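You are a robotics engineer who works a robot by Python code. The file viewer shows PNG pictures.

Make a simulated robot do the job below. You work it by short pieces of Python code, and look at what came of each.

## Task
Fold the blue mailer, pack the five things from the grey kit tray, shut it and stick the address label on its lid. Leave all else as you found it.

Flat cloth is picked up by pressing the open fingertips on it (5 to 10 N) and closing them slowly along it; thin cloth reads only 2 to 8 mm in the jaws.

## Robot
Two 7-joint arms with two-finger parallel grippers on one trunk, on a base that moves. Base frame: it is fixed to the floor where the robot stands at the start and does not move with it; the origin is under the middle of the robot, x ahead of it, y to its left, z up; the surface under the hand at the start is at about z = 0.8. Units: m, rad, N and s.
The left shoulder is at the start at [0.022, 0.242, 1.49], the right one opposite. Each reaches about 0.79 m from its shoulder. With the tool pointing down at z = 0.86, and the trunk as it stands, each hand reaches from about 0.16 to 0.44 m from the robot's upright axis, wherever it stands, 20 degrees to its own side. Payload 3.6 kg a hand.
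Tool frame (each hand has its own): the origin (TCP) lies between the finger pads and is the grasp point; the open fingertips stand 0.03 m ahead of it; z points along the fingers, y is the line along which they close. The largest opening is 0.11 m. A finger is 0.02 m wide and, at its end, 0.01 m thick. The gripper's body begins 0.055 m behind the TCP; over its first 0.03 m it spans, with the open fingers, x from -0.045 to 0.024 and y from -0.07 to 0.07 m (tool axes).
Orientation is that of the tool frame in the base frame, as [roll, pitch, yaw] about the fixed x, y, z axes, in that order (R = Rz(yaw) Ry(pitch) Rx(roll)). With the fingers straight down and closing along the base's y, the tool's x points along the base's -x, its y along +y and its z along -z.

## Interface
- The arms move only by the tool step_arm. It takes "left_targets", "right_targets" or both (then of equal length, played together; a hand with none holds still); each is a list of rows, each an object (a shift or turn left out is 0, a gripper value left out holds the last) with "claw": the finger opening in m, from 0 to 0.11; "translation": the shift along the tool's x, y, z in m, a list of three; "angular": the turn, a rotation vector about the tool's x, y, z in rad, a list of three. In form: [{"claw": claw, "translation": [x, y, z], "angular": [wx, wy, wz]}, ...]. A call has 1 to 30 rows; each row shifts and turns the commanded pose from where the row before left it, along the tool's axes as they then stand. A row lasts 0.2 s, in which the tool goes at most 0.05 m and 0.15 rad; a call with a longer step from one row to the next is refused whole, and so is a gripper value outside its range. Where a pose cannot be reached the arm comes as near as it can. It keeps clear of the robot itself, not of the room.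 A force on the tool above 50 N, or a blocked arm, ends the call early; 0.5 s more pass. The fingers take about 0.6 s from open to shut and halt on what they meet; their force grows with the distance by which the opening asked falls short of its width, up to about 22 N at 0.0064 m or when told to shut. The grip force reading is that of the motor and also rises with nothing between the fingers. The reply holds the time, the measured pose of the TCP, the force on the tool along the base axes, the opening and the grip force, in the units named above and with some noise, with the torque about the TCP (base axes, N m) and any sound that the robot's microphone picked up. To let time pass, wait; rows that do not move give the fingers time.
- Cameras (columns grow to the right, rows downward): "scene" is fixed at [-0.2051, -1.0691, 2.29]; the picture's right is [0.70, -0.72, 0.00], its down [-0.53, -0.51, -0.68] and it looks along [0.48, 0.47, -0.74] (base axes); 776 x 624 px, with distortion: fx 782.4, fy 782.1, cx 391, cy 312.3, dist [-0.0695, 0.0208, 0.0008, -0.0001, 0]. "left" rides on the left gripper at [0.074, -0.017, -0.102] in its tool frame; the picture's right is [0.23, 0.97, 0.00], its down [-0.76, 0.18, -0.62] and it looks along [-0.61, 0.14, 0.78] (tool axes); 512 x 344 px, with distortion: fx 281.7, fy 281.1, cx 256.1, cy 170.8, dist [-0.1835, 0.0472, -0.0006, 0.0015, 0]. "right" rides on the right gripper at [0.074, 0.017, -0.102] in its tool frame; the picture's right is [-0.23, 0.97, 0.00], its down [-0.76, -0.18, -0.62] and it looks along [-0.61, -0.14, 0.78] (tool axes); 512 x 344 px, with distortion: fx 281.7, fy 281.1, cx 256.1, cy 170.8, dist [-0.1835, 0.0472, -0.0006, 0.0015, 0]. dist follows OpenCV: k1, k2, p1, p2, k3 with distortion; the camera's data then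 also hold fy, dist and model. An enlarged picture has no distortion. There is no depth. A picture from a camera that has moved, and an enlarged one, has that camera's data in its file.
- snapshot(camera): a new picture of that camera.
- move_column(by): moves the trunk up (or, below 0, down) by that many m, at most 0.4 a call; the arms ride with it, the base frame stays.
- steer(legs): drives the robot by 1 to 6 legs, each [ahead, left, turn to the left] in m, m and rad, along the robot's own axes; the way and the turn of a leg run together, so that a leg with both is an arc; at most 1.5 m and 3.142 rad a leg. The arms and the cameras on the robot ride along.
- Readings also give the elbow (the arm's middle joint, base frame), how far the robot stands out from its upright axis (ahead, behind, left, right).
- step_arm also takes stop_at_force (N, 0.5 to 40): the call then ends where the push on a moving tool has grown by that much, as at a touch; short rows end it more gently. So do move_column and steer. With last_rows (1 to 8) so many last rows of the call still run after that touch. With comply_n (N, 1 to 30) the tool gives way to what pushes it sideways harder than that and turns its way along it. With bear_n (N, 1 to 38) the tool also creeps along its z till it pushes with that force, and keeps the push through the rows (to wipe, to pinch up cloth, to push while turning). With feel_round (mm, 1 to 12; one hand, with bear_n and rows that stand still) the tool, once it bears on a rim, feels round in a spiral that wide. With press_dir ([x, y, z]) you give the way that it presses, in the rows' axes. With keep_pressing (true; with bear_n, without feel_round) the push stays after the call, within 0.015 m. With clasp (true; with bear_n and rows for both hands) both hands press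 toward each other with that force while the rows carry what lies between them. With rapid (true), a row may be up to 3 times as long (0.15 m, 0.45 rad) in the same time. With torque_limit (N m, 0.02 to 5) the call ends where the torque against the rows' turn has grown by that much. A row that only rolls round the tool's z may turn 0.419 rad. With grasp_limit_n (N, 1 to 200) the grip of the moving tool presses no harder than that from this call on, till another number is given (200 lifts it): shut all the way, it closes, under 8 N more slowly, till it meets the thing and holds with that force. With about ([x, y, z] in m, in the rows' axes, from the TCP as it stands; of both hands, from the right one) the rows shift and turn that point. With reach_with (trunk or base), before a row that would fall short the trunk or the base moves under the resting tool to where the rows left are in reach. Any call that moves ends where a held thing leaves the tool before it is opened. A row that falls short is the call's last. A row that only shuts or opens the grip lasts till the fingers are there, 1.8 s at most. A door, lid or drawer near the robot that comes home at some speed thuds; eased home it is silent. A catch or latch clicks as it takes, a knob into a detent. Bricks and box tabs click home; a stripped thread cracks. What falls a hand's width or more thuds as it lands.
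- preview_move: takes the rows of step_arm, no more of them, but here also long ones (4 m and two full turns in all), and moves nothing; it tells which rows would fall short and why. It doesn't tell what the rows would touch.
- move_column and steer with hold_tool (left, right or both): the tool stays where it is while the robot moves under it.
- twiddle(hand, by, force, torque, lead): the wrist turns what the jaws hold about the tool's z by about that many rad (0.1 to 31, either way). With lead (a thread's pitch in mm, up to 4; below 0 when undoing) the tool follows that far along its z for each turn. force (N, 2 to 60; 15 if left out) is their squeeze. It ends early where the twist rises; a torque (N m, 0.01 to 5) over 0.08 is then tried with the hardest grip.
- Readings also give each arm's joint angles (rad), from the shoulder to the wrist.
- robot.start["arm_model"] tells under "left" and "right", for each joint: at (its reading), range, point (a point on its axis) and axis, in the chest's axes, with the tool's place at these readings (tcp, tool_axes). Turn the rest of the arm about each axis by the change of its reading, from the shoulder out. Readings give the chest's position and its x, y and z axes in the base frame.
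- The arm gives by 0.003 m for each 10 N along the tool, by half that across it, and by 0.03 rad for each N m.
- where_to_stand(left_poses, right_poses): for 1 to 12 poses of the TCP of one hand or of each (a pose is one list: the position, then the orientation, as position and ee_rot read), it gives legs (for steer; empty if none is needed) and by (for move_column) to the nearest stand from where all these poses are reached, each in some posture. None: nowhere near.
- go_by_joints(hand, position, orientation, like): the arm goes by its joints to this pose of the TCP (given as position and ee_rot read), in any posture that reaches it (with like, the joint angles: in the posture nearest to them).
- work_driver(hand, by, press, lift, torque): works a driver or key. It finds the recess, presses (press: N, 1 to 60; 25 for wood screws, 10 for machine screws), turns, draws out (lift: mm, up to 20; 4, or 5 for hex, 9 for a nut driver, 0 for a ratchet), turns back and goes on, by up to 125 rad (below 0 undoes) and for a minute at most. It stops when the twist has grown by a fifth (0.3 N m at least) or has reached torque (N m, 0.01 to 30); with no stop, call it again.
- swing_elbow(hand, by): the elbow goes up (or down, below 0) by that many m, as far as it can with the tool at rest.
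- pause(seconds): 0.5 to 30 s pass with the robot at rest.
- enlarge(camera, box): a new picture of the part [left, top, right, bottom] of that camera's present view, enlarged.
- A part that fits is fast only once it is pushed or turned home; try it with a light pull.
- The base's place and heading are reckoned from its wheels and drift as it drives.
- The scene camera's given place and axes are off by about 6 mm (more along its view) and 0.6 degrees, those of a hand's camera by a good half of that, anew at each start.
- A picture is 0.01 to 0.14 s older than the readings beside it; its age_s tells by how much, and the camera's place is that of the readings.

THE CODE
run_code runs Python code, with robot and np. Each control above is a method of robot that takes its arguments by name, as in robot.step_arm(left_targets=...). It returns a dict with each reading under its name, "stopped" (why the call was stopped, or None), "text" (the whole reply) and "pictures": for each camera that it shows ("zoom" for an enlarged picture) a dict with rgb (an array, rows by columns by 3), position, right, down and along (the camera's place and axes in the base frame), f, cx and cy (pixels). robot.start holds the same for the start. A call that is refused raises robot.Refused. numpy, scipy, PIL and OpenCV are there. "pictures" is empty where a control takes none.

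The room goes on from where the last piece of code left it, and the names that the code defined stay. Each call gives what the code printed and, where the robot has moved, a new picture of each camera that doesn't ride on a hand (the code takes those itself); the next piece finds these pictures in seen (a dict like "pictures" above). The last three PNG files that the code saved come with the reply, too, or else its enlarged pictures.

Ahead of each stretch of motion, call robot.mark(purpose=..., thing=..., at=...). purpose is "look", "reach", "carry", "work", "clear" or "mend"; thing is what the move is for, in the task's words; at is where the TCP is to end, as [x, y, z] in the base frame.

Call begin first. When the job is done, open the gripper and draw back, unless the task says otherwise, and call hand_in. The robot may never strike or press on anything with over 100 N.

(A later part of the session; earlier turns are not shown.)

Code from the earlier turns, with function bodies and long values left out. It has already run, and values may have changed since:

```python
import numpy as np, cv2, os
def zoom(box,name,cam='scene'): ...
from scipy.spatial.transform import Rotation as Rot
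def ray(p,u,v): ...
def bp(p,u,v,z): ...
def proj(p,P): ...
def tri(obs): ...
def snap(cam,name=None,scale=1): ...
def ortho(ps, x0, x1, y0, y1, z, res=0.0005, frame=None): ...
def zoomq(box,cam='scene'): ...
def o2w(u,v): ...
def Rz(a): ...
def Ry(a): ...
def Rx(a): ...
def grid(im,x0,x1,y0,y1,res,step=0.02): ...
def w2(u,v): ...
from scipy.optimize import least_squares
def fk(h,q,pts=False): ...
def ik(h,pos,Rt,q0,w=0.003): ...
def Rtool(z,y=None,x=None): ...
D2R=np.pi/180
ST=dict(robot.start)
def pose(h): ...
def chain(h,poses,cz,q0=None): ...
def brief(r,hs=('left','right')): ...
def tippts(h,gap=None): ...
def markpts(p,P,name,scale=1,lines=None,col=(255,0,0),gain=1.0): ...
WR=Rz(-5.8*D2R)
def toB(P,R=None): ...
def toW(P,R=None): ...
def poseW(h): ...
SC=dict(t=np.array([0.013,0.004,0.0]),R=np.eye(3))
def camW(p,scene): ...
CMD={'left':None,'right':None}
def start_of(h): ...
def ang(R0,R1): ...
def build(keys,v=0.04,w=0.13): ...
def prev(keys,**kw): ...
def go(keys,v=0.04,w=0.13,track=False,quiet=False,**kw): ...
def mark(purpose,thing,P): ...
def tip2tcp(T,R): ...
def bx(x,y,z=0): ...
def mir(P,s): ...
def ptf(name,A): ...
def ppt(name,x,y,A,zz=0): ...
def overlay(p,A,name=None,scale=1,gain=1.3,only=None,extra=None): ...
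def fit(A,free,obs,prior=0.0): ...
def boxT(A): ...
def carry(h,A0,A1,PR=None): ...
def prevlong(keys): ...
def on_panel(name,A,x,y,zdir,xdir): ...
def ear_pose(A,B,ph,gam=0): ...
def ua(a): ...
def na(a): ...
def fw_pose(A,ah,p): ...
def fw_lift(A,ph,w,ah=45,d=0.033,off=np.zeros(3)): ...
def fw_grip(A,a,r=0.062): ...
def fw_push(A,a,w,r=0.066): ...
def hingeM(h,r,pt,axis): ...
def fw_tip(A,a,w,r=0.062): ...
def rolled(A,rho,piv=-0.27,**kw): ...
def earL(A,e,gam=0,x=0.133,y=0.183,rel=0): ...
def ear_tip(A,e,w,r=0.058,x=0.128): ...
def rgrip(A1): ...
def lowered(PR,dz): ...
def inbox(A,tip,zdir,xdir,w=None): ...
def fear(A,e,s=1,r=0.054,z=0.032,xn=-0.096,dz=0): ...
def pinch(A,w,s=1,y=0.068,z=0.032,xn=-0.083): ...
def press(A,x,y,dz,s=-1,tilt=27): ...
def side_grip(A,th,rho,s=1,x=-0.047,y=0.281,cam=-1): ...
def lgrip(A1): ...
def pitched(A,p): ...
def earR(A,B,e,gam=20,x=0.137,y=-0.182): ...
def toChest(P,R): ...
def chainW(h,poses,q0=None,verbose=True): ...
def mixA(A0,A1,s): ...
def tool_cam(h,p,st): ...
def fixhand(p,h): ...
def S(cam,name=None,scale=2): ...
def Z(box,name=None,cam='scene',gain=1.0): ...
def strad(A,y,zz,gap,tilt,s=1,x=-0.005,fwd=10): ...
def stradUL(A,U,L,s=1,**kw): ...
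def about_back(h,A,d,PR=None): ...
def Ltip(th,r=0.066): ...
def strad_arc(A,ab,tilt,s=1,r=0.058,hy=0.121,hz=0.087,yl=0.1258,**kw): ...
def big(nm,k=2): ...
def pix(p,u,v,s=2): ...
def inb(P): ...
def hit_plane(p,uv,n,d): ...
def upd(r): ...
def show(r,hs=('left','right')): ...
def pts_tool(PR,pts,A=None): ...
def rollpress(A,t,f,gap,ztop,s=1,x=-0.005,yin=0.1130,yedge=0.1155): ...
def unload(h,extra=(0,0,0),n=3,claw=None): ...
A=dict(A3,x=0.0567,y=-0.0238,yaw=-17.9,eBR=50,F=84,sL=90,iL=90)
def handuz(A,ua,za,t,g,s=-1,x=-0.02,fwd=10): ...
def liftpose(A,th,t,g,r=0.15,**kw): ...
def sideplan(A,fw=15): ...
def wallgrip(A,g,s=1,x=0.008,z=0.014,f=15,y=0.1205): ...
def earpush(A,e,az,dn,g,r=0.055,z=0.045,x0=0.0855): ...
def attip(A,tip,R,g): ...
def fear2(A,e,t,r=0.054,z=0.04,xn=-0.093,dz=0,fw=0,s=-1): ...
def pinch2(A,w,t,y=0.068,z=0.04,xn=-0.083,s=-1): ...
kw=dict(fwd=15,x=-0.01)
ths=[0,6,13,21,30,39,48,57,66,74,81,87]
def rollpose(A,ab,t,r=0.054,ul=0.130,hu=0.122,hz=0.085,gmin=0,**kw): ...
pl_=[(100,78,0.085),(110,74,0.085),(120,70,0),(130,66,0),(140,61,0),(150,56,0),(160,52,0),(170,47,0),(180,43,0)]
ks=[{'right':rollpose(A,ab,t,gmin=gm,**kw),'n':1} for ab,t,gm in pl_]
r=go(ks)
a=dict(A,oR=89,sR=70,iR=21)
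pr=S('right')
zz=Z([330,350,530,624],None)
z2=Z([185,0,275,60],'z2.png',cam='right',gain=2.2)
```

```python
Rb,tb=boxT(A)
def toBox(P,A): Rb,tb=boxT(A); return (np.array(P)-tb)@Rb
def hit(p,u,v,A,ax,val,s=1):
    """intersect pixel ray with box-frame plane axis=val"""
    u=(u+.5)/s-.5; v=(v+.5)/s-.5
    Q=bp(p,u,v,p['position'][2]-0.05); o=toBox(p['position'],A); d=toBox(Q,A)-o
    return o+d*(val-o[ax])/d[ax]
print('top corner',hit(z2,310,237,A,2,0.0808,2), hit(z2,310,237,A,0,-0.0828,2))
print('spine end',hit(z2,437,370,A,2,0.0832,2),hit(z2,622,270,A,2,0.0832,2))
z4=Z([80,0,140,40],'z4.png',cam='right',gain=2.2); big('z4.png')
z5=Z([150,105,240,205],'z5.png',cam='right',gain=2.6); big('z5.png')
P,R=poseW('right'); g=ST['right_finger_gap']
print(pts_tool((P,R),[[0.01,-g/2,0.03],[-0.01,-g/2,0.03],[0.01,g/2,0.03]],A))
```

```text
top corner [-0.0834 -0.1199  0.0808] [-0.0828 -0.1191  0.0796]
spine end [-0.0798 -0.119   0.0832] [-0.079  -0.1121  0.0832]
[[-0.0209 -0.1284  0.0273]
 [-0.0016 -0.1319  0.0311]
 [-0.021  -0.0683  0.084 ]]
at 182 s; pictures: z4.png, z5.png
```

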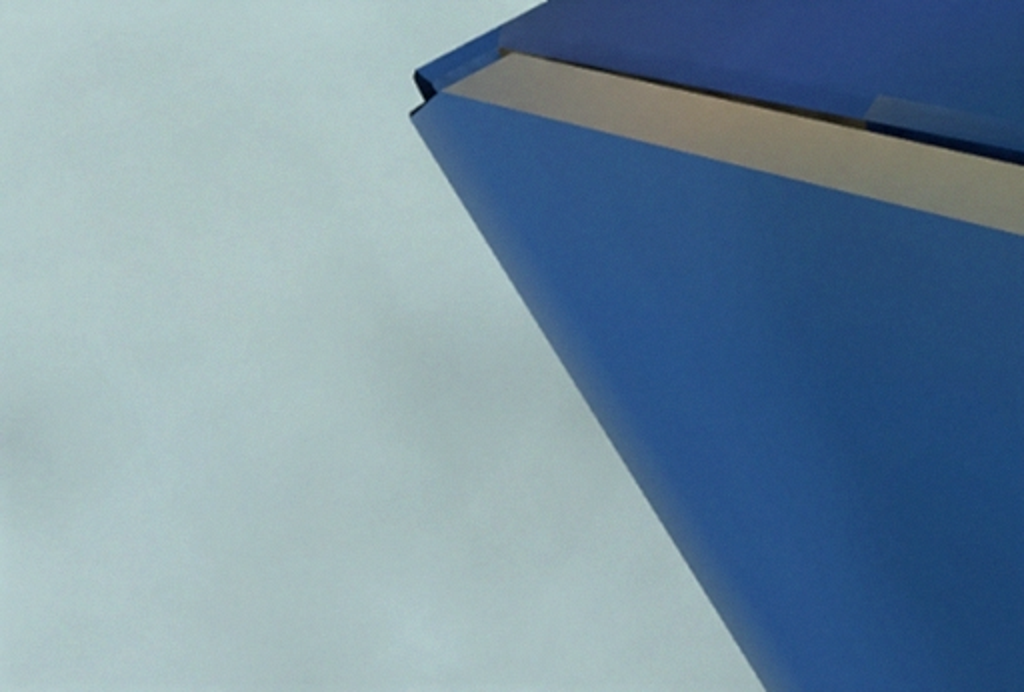

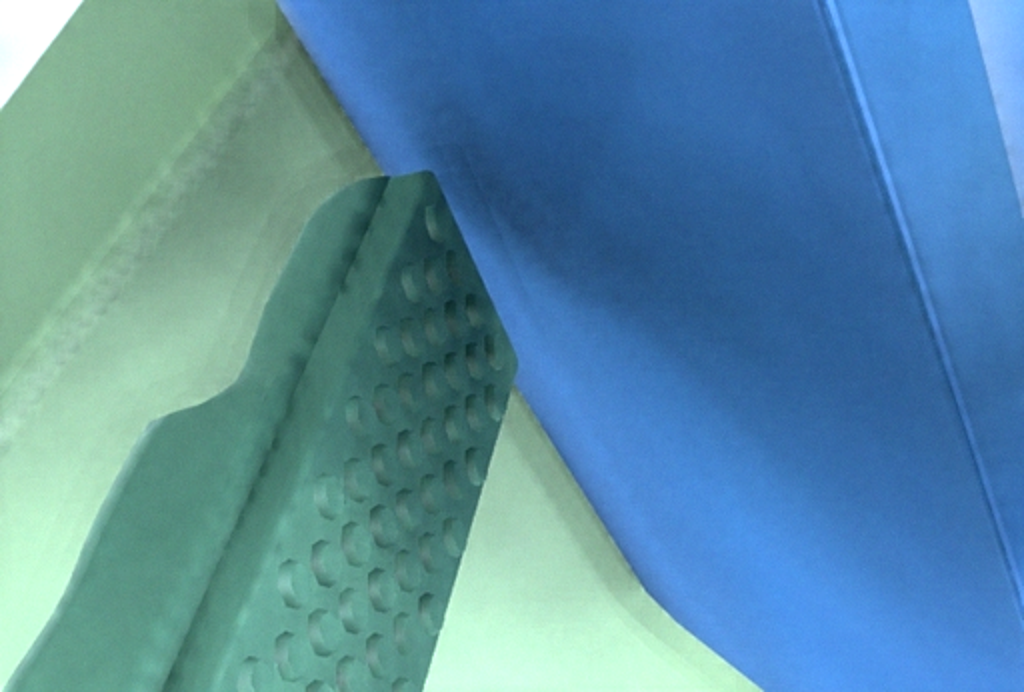

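```python
print('bottom front',hit(z4,411,114,A,2,-0.0012,2),'bottom back',hit(z5,650,596,A,2,-0.0012,2), hit(z5,650,596,A,0,0.0828,2))
print('bottom line',hit(z4,768,690,A,2,-0.0012,2),hit(z5,277,0,A,2,-0.0012,2))
print('top crease',hit(z5,828,0,A,2,0.083,2),hit(z5,1022,600,A,2,0.083,2))
```

```text
bottom front [-0.0821 -0.1205 -0.0012] bottom back [ 0.0817 -0.123  -0.0012] [ 0.0828 -0.1228 -0.002 ]
bottom line [-0.0622 -0.1209 -0.0012] [-0.0185 -0.1215 -0.0012]
top crease [-0.0545 -0.1207  0.083 ] [ 0.0017 -0.1217  0.083 ]
at 182 s; pictures: none, as the robot has not moved
```

```python
def shiftA(A,dx=0,dy=0,dyaw=0,about=(0,0)):
    Rb,tb=boxT(A); c=Rb@np.array([about[0],about[1],0])+tb
    B=dict(A,yaw=A['yaw']+dyaw); R2,_=boxT(B); t2=c+Rb@np.array([dx,dy,0])-R2@np.array([about[0],about[1],0])
    B.update(x=float(t2[0]),y=float(t2[1])); return B
A=shiftA(A,0,0.0025,-0.9,(0,-0.123)); A.update(oR=90,sR=88,iR=3); print(A)
ks=[]
for ab in (185,194,203,212,221,230,239,247,253):
    t=(270-ab)/2*0.95
    K=rollpose(A,ab,t,r=float(np.interp(ab,[185,253],[0.051,0.058])),ul=0.1245+0.0026*np.sin(t*D2R),hu=0.1165,hz=0.082,**kw); ks.append({'right':K,'n':1})
    print(round(K[2],3),pts_tool(K,[[0,K[2]/2,0.03],[0,-K[2]/2,0.03]],A)[:,1:].round(3).tolist(),pts_tool(K,[[0.074,0.017,-0.102]],A).round(3))
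ks[0]['n']=2
prev(ks)
mark('work','right inner wall of the mailer',ks[-1]['right'][0])
r=go(ks); show(r,['left'])
a=dict(A,oR=90,sR=90,iR=73)
pr=S('right'); overlay(pr,a,'r.png',scale=2)
zz=Z([330,350,530,624],None); overlay(zz,a,'o1.png',gain=1.6,scale=1.5)
```

```text
{'x': 0.06058352265063139, 'y': -0.020702114002554825, 'z': 0.802, 'yaw': -18.2, 'F': 87, 'eFL': 90.43751005130765, 'eFR': 87, 'eBL': 88.48823786961616, 'sL': 90, 'iL': 90, 'oL': 90, 'pitch': 0, 'roll': 0, 'B': 86, 'eBR': 86, 'oR': 90, 'sR': 88, 'iR': 3}
0.077 [[-0.067, 0.081], [-0.126, 0.031]] [[-0.116 -0.154  0.149]]
0.073 [[-0.067, 0.073], [-0.126, 0.03]] [[-0.116 -0.147  0.149]]
0.067 [[-0.069, 0.065], [-0.126, 0.029]] [[-0.116 -0.14   0.148]]
0.061 [[-0.071, 0.057], [-0.126, 0.029]] [[-0.116 -0.134  0.147]]
0.055 [[-0.075, 0.049], [-0.126, 0.028]] [[-0.116 -0.128  0.145]]
0.047 [[-0.081, 0.043], [-0.125, 0.027]] [[-0.116 -0.122  0.143]]
0.04 [[-0.087, 0.037], [-0.125, 0.027]] [[-0.116 -0.117  0.141]]
0.032 [[-0.093, 0.032], [-0.125, 0.026]] [[-0.116 -0.113  0.139]]
0.026 [[-0.099, 0.029], [-0.125, 0.026]] [[-0.116 -0.11   0.137]]
rows 10 | every row is in reach
  >> stopped in row 10 (right hand): the held thing left the tool; the commanded pose is now the measured one
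t 184.6 stopped: stopped in row 10 (right hand): the held thing left the tool; the commanded pose is now the measured one
  right p [ 0.0102 -0.1245  0.8632] z [ 0.29  0.06 -0.96] F [0.9 1.5 0.3] T [ 0.07 -0.06 -0.05] gap 0.0298 g 0.6 q [ 0.1   0.04 -0.41  2.05  0.74 -2.18  1.5 ]
t 184.6 stopped: stopped in row 10 (right hand): the held thing left the tool; the commanded pose is now the measured one
  left p [0.0947 0.0956 0.8454] z [ 0.26 -0.08 -0.96] F [ 0.2 -0.5  0.8] T [-0.21 -0.15  0.05] gap 0.0093 g 21.9 q [ 0.81  0.45 -1.16  1.67  1.13 -1.67  1.26]
at 185 s; pictures: scene, r.png, o1.png
```

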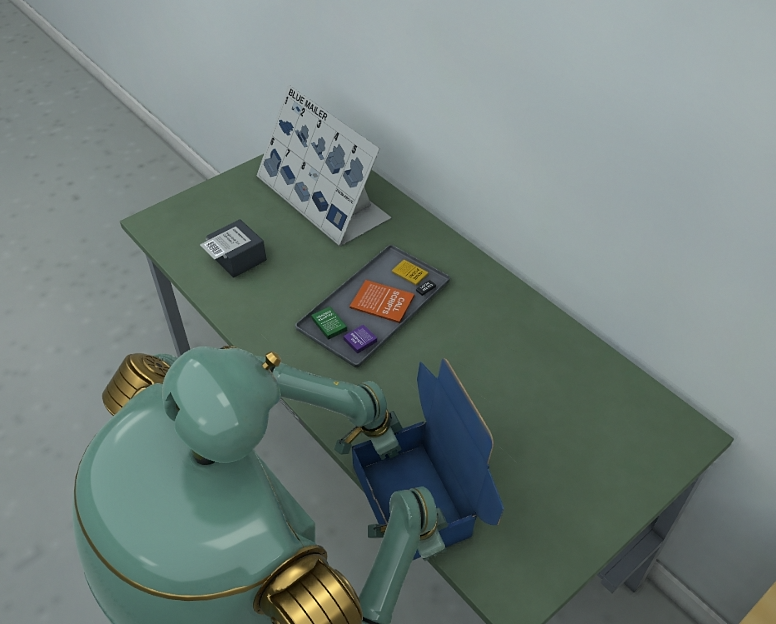

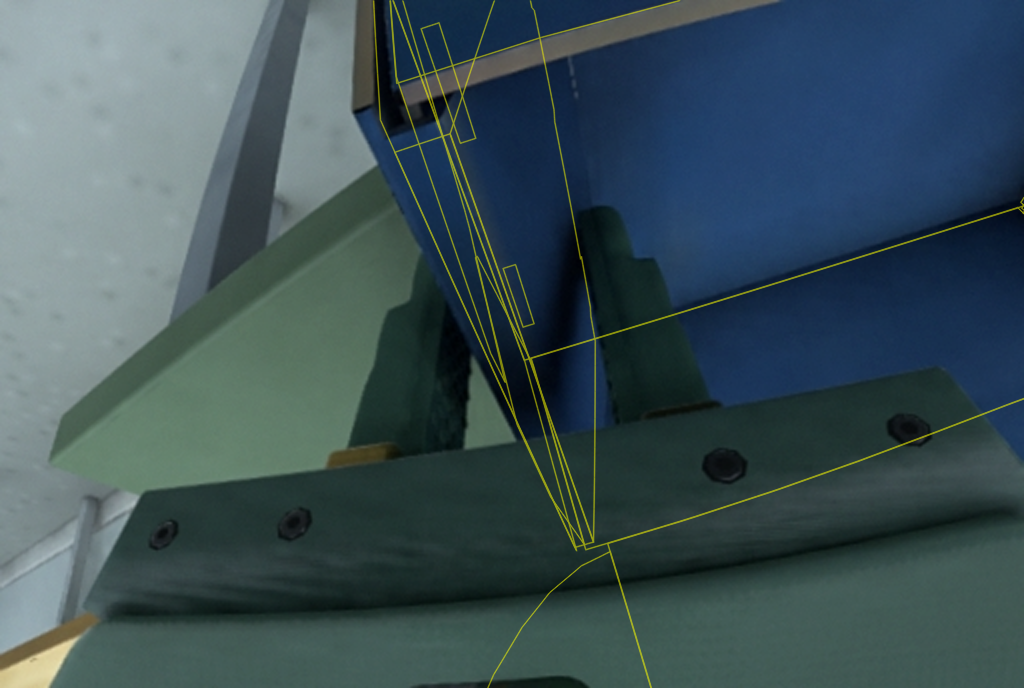

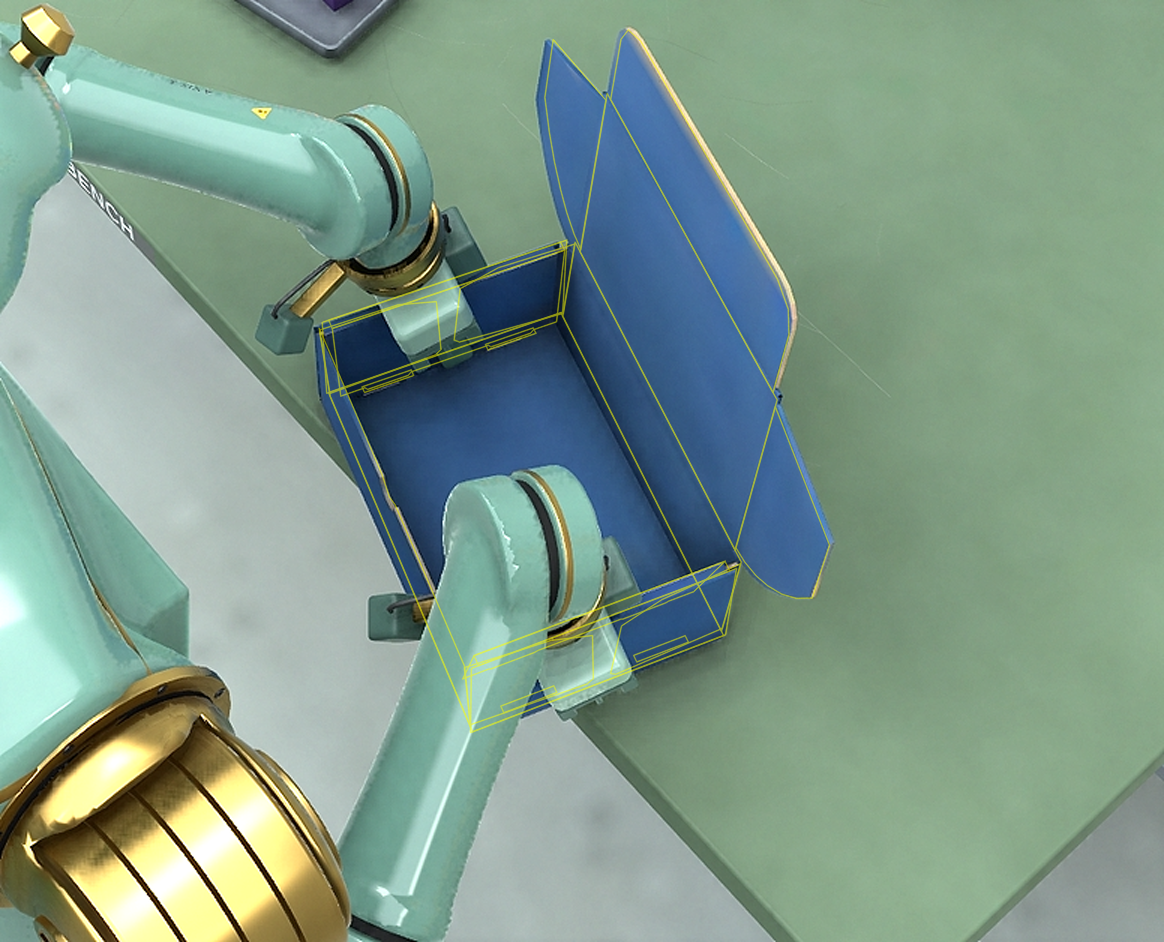

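```python
z2=Z([165,20,255,80],'z2.png',cam='right',gain=2.2); big('z2.png')
z4=Z([255,15,325,62],'z4.png',cam='right',gain=2.2); big('z4.png')
P,R=poseW('right'); g=ST['right_finger_gap']
print(pts_tool((P,R),[[0.0,-g/2,0.03],[0.0,g/2,0.03],[0.024,0,-0.055]],A))
```

```text
[[-0.0077 -0.1248  0.0303]
 [-0.0078 -0.0953  0.0347]
 [-0.0527 -0.1213  0.1077]]
at 185 s; pictures: z2.png, z4.png
```

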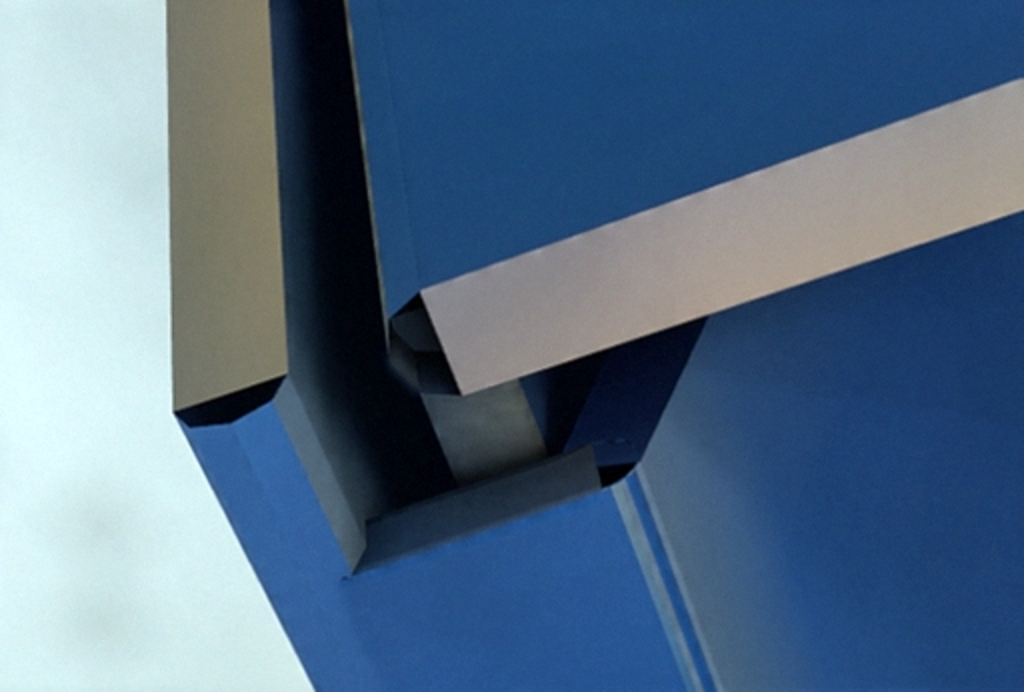

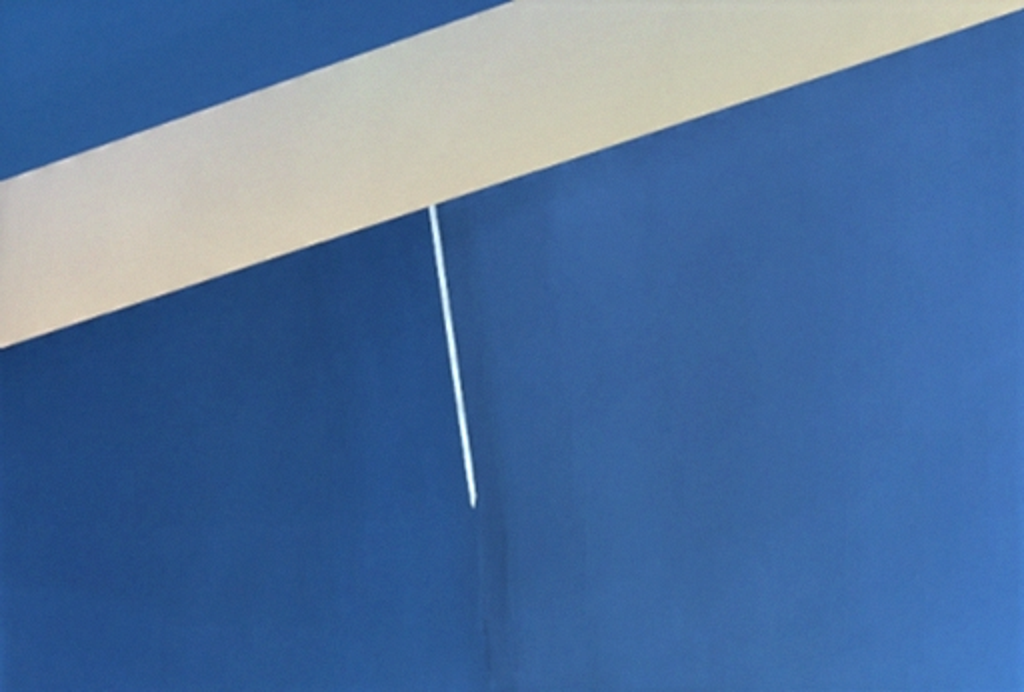

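```python
ks=[{'right':handuz(A,0.1025,0.028,5,0.022,**kw),'n':1},{'right':handuz(A,0.1095,0.024,2,0.015,**kw),'n':1},{'right':handuz(A,0.1148,0.022,0,0.0095,**kw),'n':1}]
K=ks[-1]['right']; ks+=[{'right':(K[0],K[1],0.0),'n':1},{'right':(K[0],K[1],0.0),'n':2}]
mark('work','right inner wall of the mailer',K[0])
r=go(ks); show(r,['left'])
pr=S('right','r.png')
z4=Z([225,0,305,60],'z4.png',cam='right',gain=2.2); big('z4.png')
```

```text
t 186.1 stopped: None
  right p [ 0.008  -0.1236  0.8635] z [ 0.27 -0.05 -0.96] F [ 9.   9.4 23.9] T [ 0.63 -0.32 -0.05] gap 0.022 g 21.8 q [ 0.12 -0.   -0.44  2.02  0.66 -2.26  1.53]
t 186.1 stopped: None
  left p [0.0926 0.0964 0.8444] z [ 0.26 -0.08 -0.96] F [-1.8 -2.   2.3] T [-0.19 -0.02 -0.04] gap 0.0093 g 22.0 q [ 0.81  0.45 -1.16  1.67  1.14 -1.67  1.25]
at 186 s; pictures: scene, r.png, z4.png
```

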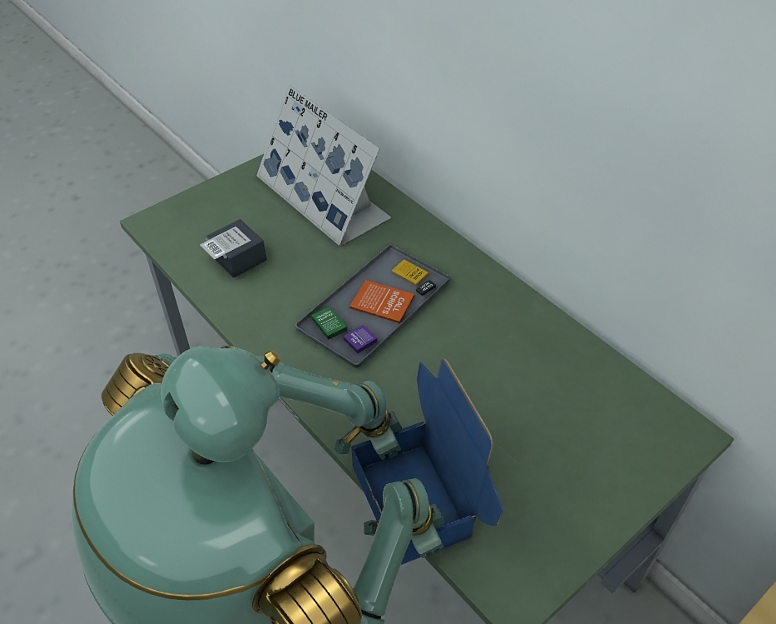

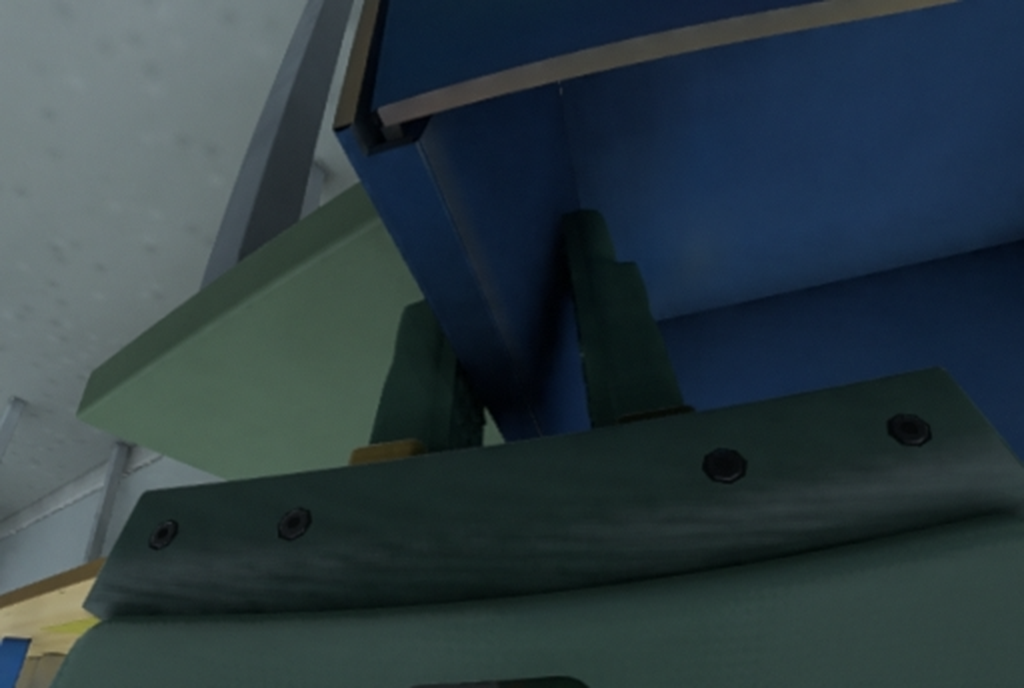

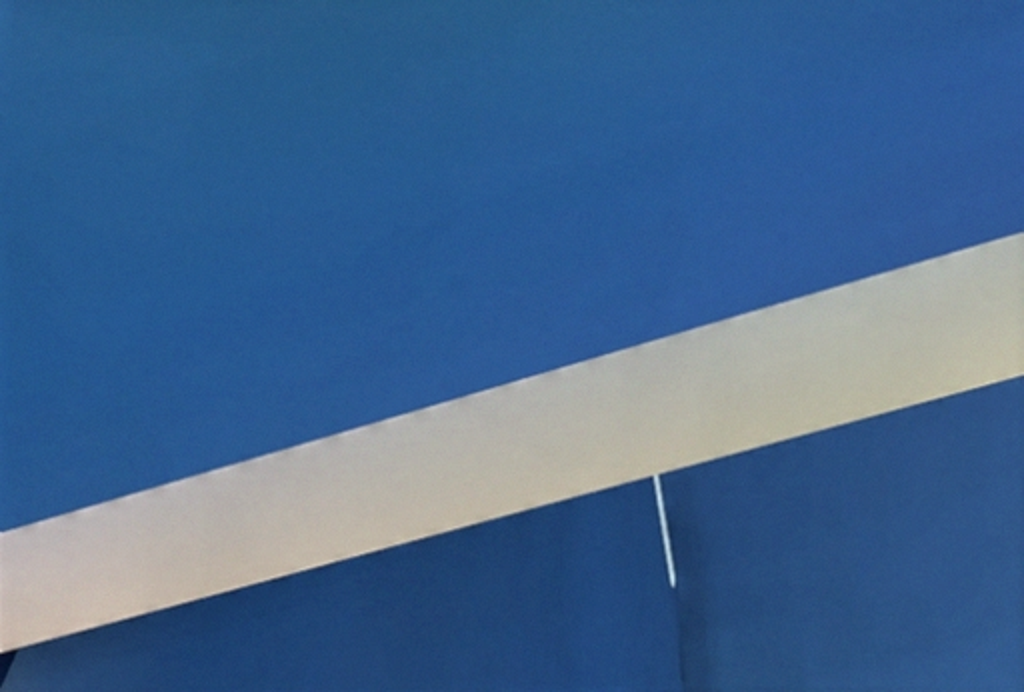

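```python
P,R=poseW('right'); print(pts_tool((P,R),[[0.0,-0.011,0.03],[0.0,0.011,0.03]],A))
CMD['right']=(K[0],K[1])
K2=handuz(A,0.1148,0.035,-2,0.0095,**kw)
mark('work','right inner wall of the mailer',K2[0])
r=go([{'right':(K2[0],K2[1],0.0),'n':3,'snap':True},{'right':(K2[0],K2[1],0.0),'n':2,'snap':True}]); show(r,['left'])
pr=S('right','r.png')
z4=Z([205,0,305,90],'z4.png',cam='right',gain=2.2); big('z4.png')
```

```text
[[-0.0096 -0.124   0.0322]
 [-0.0095 -0.102   0.0331]]
t 188.0 stopped: None
  right p [ 0.0064 -0.1279  0.8673] z [ 0.24 -0.09 -0.97] F [-0.1  1.1  0.9] T [ 0.46 -0.08  0.04] gap 0.0089 g 22.1 q [ 0.12 -0.05 -0.43  2.    0.65 -2.36  1.53]
t 188.0 stopped: None
  left p [0.0942 0.0944 0.8449] z [ 0.26 -0.08 -0.96] F [-1.3 -1.7  0.4] T [-0.27 -0.12 -0.16] gap 0.0093 g 22.1 q [ 0.81  0.45 -1.16  1.67  1.14 -1.67  1.25]
at 188 s; pictures: scene, r.png, z4.png
```

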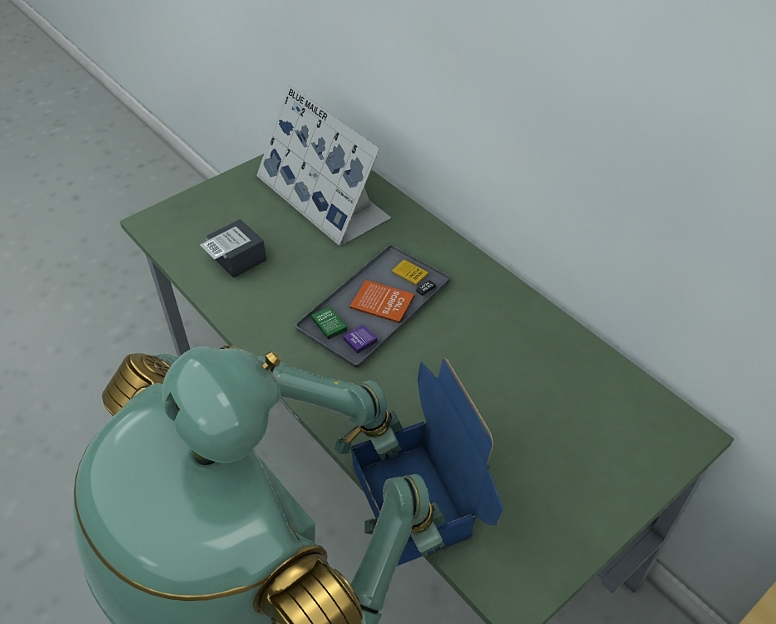

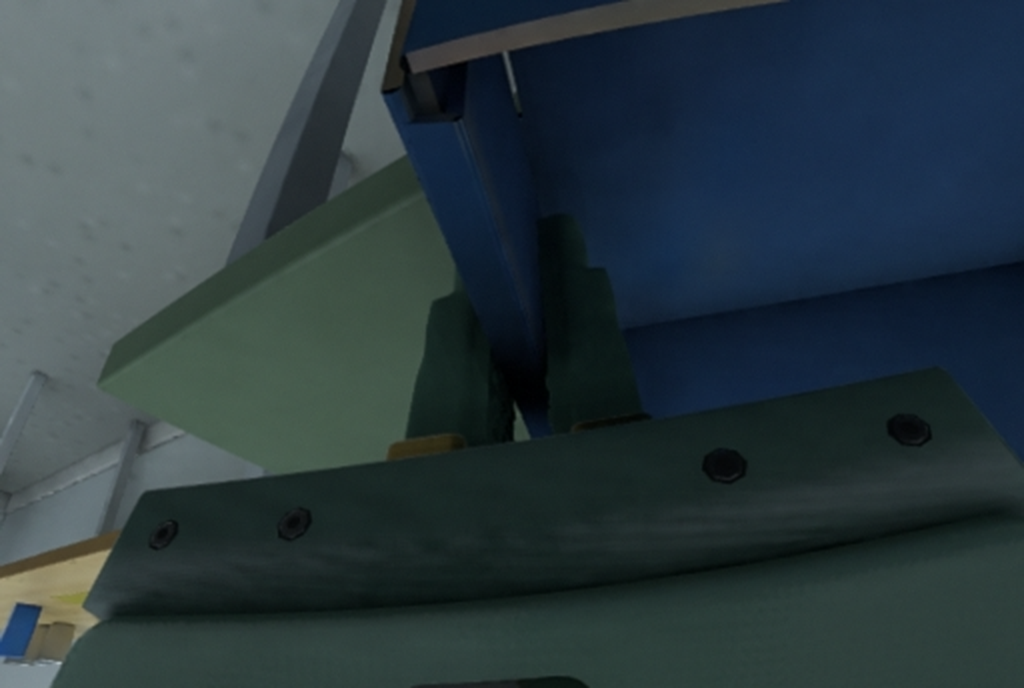

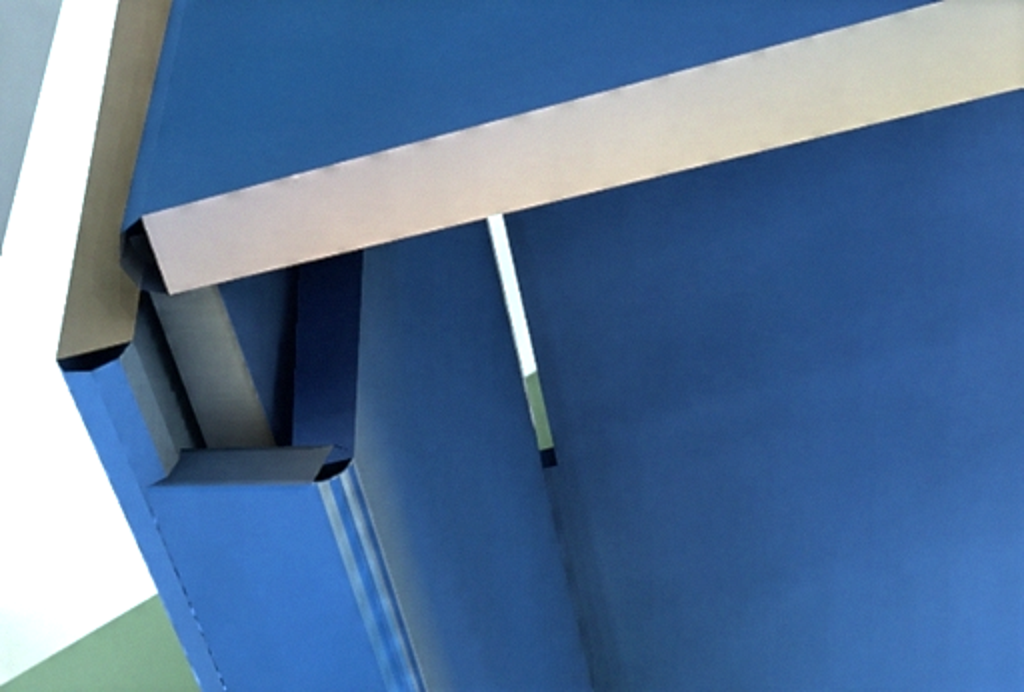

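```python
zt=Z([285,235,460,375],'zt.png'); big('zt.png')
print(SC)
```

```text
{'t': array([0.0126, 0.    , 0.    ]), 'R': array([[1., 0., 0.],
       [0., 1., 0.],
       [0., 0., 1.]])}
at 188 s; pictures: zt.png
```

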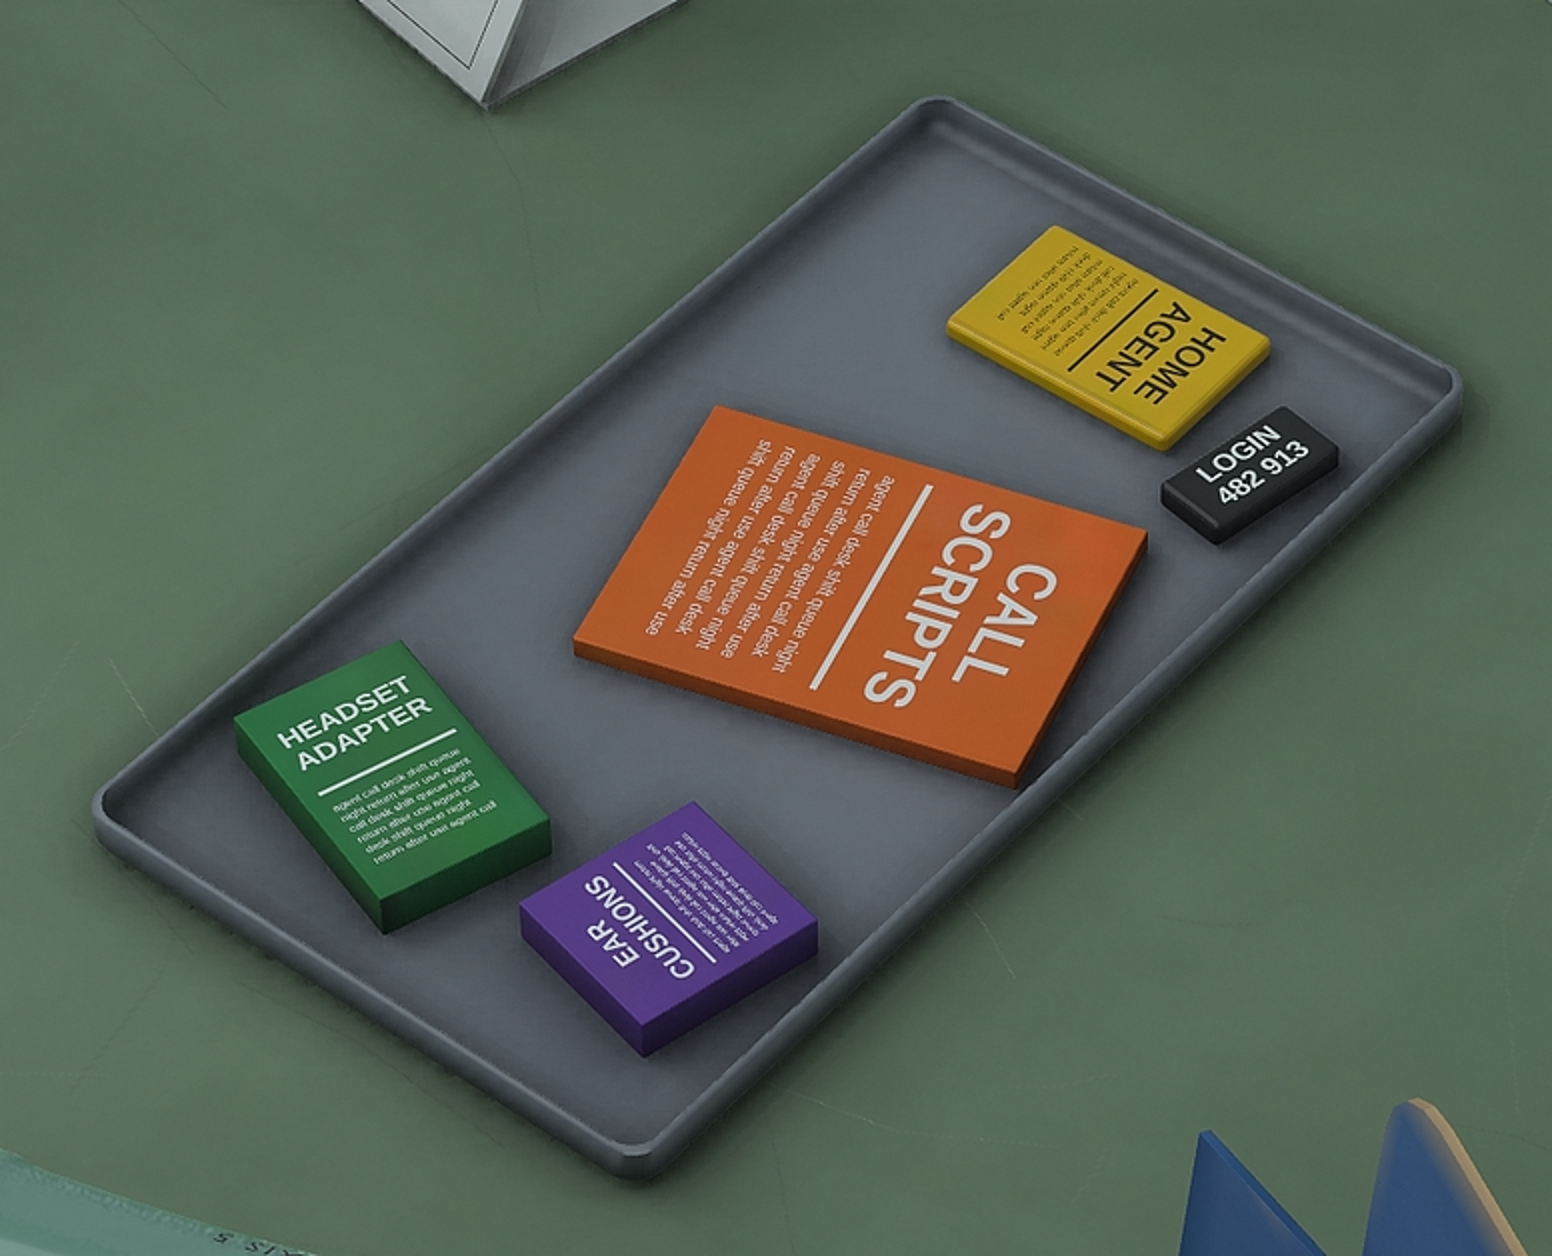

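```python
ZT=0.803
def cub(c,top=True):
    x,y,yaw,L,Wd,h=c; R=Rz(yaw*D2R)
    return np.array([R@[sx*L/2,sy*Wd/2,0]+[x,y,ZT+(h if top else 0)] for sx,sy in[(1,1),(1,-1),(-1,-1),(-1,1)]])
def fitcub(obs,h0=0.015):
    """obs: list of (pic,scale,tops[4 or None],bots{idx:uv})"""
    p,s,tp,_=obs[0]; Q=np.array([bp(p,(u+.5)/s-.5,(v+.5)/s-.5,ZT+h0) for u,v in tp]); c=Q.mean(0); d=Q[0]-Q[3]
    x0=[c[0],c[1],np.degrees(np.arctan2(d[1],d[0])),np.linalg.norm(d),np.linalg.norm(Q[0]-Q[1]),h0]
    def f(c):
        e=[]
        for p,s,tp,bt in obs:
            T=cub(c); B=cub(c,False); k=np.linalg.norm(T[0]-p['position'])/p['f']*1000
            for i,uv in enumerate(tp):
                if uv is not None: e+=list((proj(p,T[i])[0]-(np.array(uv)+.5)/s+.5)*k)
            for i,uv in bt.items(): e+=list((proj(p,B[i])[0]-(np.array(uv)+.5)/s+.5)*k)
        return np.array(e)
    s=least_squares(f,x0,x_scale=[1e-3,1e-3,1,1e-3,1e-3,1e-3]); print(np.round(s.x,4),'rms mm %.2f'%np.sqrt(np.mean(s.fun**2))); return s.x
OB={'orange':([(716,405),(1147,530),(1016,775),(574,638)],{3:(574,655),2:(1016,790),1:(1147,546)}),
'green':([(402,641),(551,818),(383,901),(233,718)],{2:(384,935),1:(551,852),3:(236,751)}),
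'purple':([(695,801),(817,918),(643,1019),(519,900)],{2:(644,1057),1:(817,955),3:(521,937)}),
'yellow':([(1055,222),(1274,340),(1164,439),(944,318)],{2:(1165,454),3:(945,333)}),
'black':([(1285,404),(1341,449),(1218,525),(1159,480)],{2:(1218,546),3:(1160,503),1:(1340,469)})}
IT={}
for k,(tp,bt) in OB.items(): print(k,end=' '); IT[k]=fitcub([(zt,2,tp,bt)])
print('tray',end=' '); TR=fitcub([(zt,2,[(932,86),(1475,380),(640,1165),(82,805)],{2:(640,1186),3:(88,828)})],0.012)
zd=Z([190,205,280,285],'zd.png'); zs=Z([245,75,400,250],'zs.png'); big('zs.png')
```

```text
orange [ 0.3784  0.4626 27.7385  0.1044  0.1391  0.0068] rms mm 0.17
green [ 0.225   0.4879 -6.2993  0.0557  0.0833  0.0142] rms mm 0.29
purple [ 0.252   0.3947 -1.5374  0.0608  0.0566  0.0158] rms mm 0.39
yellow [ 0.5044  0.4973 11.6704  0.0546  0.084   0.0061] rms mm 0.21
black [0.4973 0.4244 0.5982 0.0497 0.025  0.009 ] rms mm 0.31
tray [ 0.3616  0.472  11.2494  0.387   0.2086  0.0097] rms mm 0.36
at 188 s; pictures: zd.png, zs.png
```

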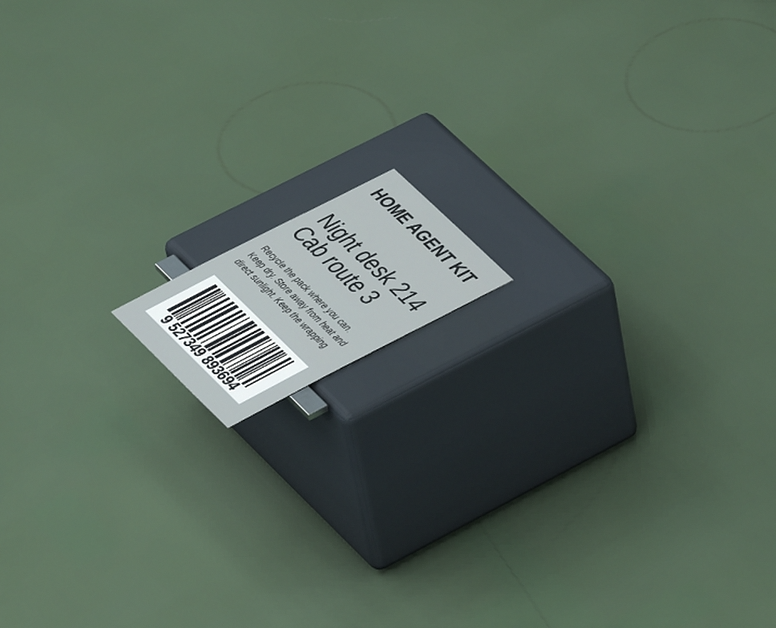

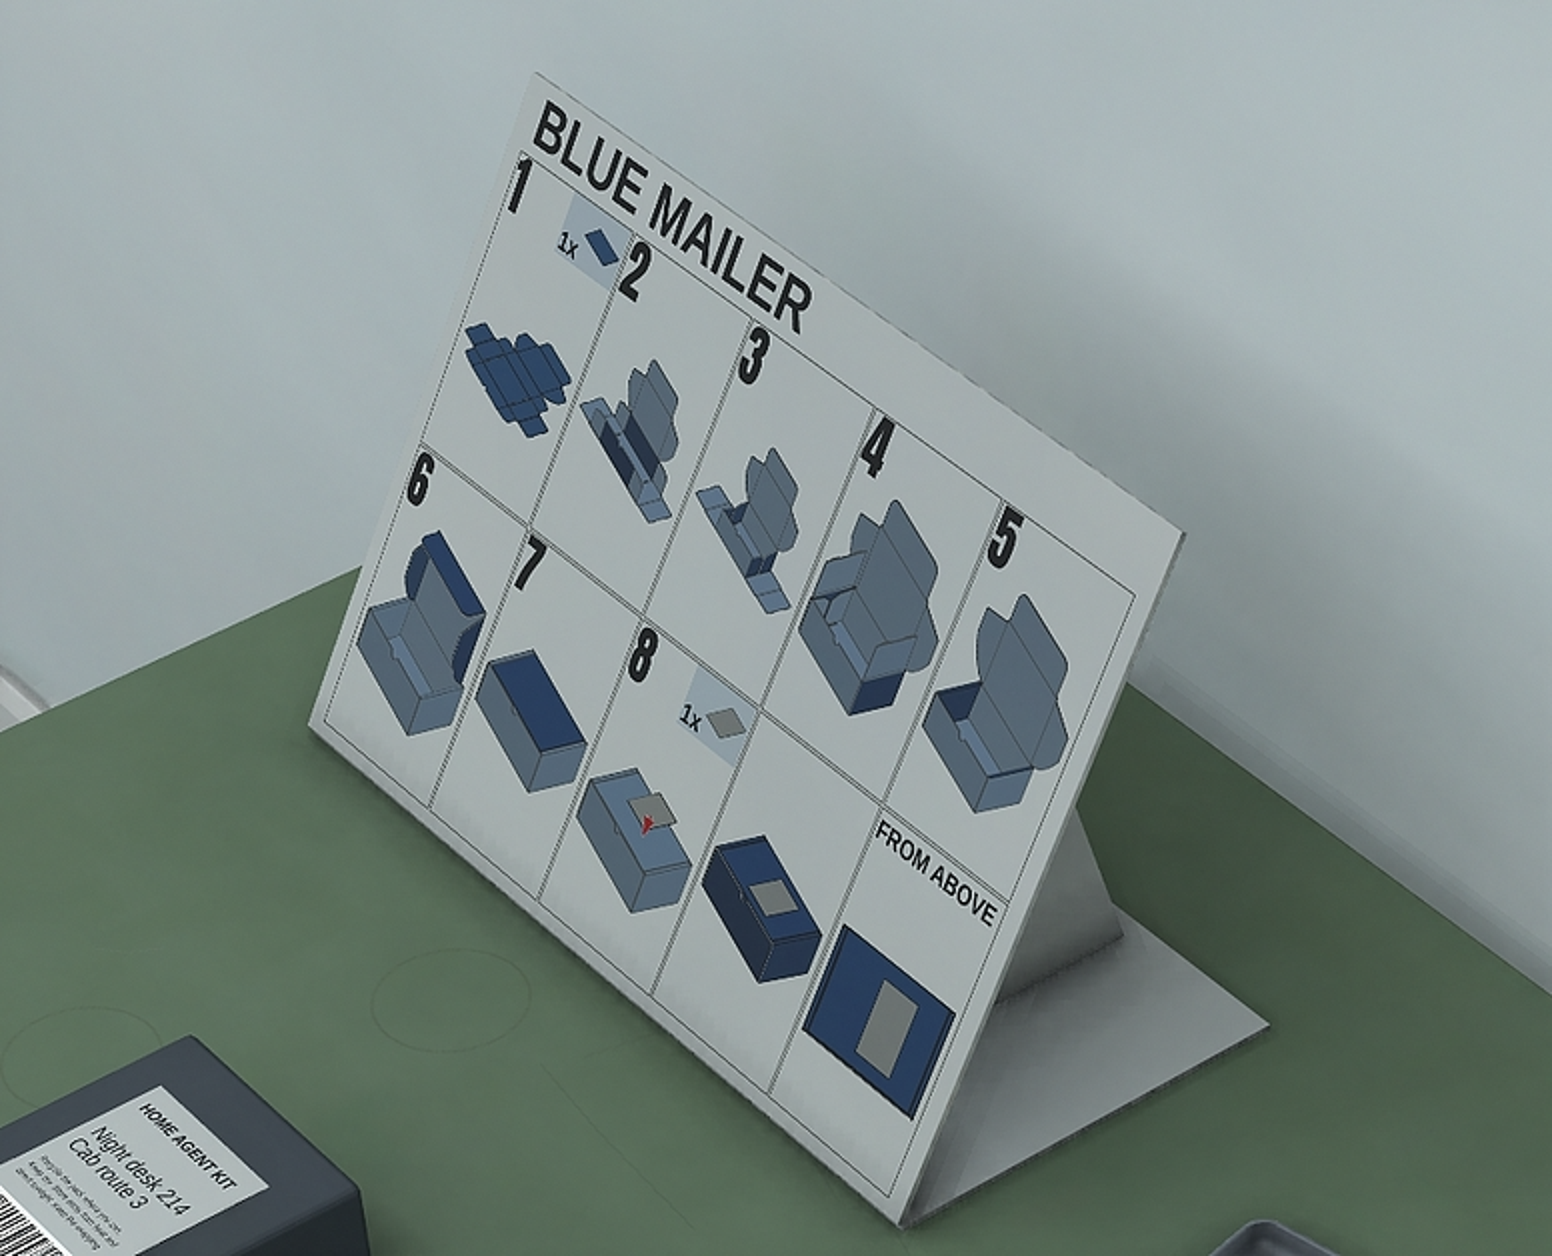

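```python
def poseB(P,R):
    return [float(v) for v in toB(P)]+[float(v) for v in Rot.from_matrix(WR@R).as_euler('xyz')]
def Rhand(yaw,tilt=0):
    """closing axis at heading yaw+90; camera toward the robot at yaw=0; tilt forward about closing axis"""
    t=tilt*D2R; return Rz(yaw*D2R)@Rtool([np.sin(t),0,-np.cos(t)],x=[-1,0,0])
def tipat(P,R): return np.array(P)-0.03*R[:,2]
for tl in (0,15,30,40):
    R1=Rhand(11.7,tl); R2=Rhand(0,tl); R3=Rhand(27.7-90)
    L=[poseB(tipat([0.504,0.497,0.806],R1),R1),poseB(tipat([0.497,0.424,0.806],R2),R2),poseB(tipat([0.378,0.463,0.806],R3),R3)]
    r=robot.where_to_stand(left_poses=L); print(tl,r['text'])
print(robot.start['text'])
```

```text
0 legs: [[0.225, 0.225, 0.0], [0.0, 0.0, -0.524]]
by: -0.1
15 legs: [[0.225, 0.225, 0.0], [0.0, 0.0, -0.262]]
by: -0.1
30 legs: [[0.225, 0.225, 0.0]]
by: -0.1
40 legs: [[0.225, 0.225, 0.0]]
by: -0.1
time_s: 0.0
left_position: [0.3414, 0.069, 1.0102]
left_ee_rot: [3.141, 0.0, -3.141]
left_wrist_force: [0.0, 0.2, 0.0]
left_torque: [0.01, 0.0, 0.01]
left_finger_gap: 0.1099
left_grasp_force: 0.0
left_joint angles: [0.133, -0.066, -0.492, 1.581, 0.742, -2.138, 1.236]
left_elbow: [0.0897, 0.2047, 1.1837]
right_position: [0.3689, -0.2392, 0.9856]
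right_ee_rot: [-3.142, 0.0, -3.138]
right_wrist_force: [0.4, -0.5, 0.6]
right_torque: [-0.01, -0.02, -0.03]
right_finger_gap: 0.1099
right_grasp_force: 0.1
right_joint angles: [0.503, 0.672, -1.063, 1.562, 1.244, -1.569, 1.239]
right_elbow: [0.1608, -0.4129, 1.2666]
trunk travel left (down, up): [-0.603, 0.16]
robot x, y, heading: [-0.0007, 0.0014, 0.002]
stands out: [0.423, 0.27, 0.3, 0.494]
chest position: [0.0029, -0.0001, 1.489]
chest axes: [[1.0, 0.0, -0.007], [0.0, 1.0, 0.0001], [0.007, -0.0001, 1.0]]
at 188 s; pictures: scene
```

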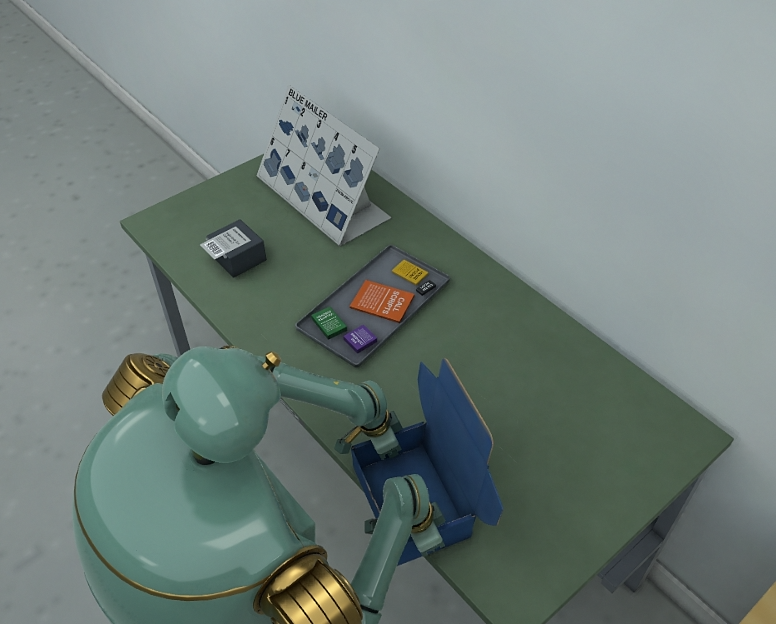

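```python
zk=Z([200,400,420,624],'zk.png',gain=1.5)
for y in (-0.15,-0.10,-0.05,0,0.05,0.1):
    p=S('scene'); 
    o=p['position']; Q=bp(p,314,526,0.5); d=Q-o; print(y,o+d*(y-o[1])/d[1])
zb=Z([560,420,776,624],'zb.png',gain=1.5)
zc=Z([100,200,320,400],'zc.png',gain=1.5)
```

```text
-0.15 [-0.2491 -0.15    1.2637]
-0.1 [-0.2223 -0.1     1.1553]
-0.05 [-0.1955 -0.05    1.0468]
0 [-0.1688  0.      0.9383]
0.05 [-0.142   0.05    0.8298]
0.1 [-0.1153  0.1     0.7214]
at 188 s; pictures: zk.png, zb.png, zc.png
```

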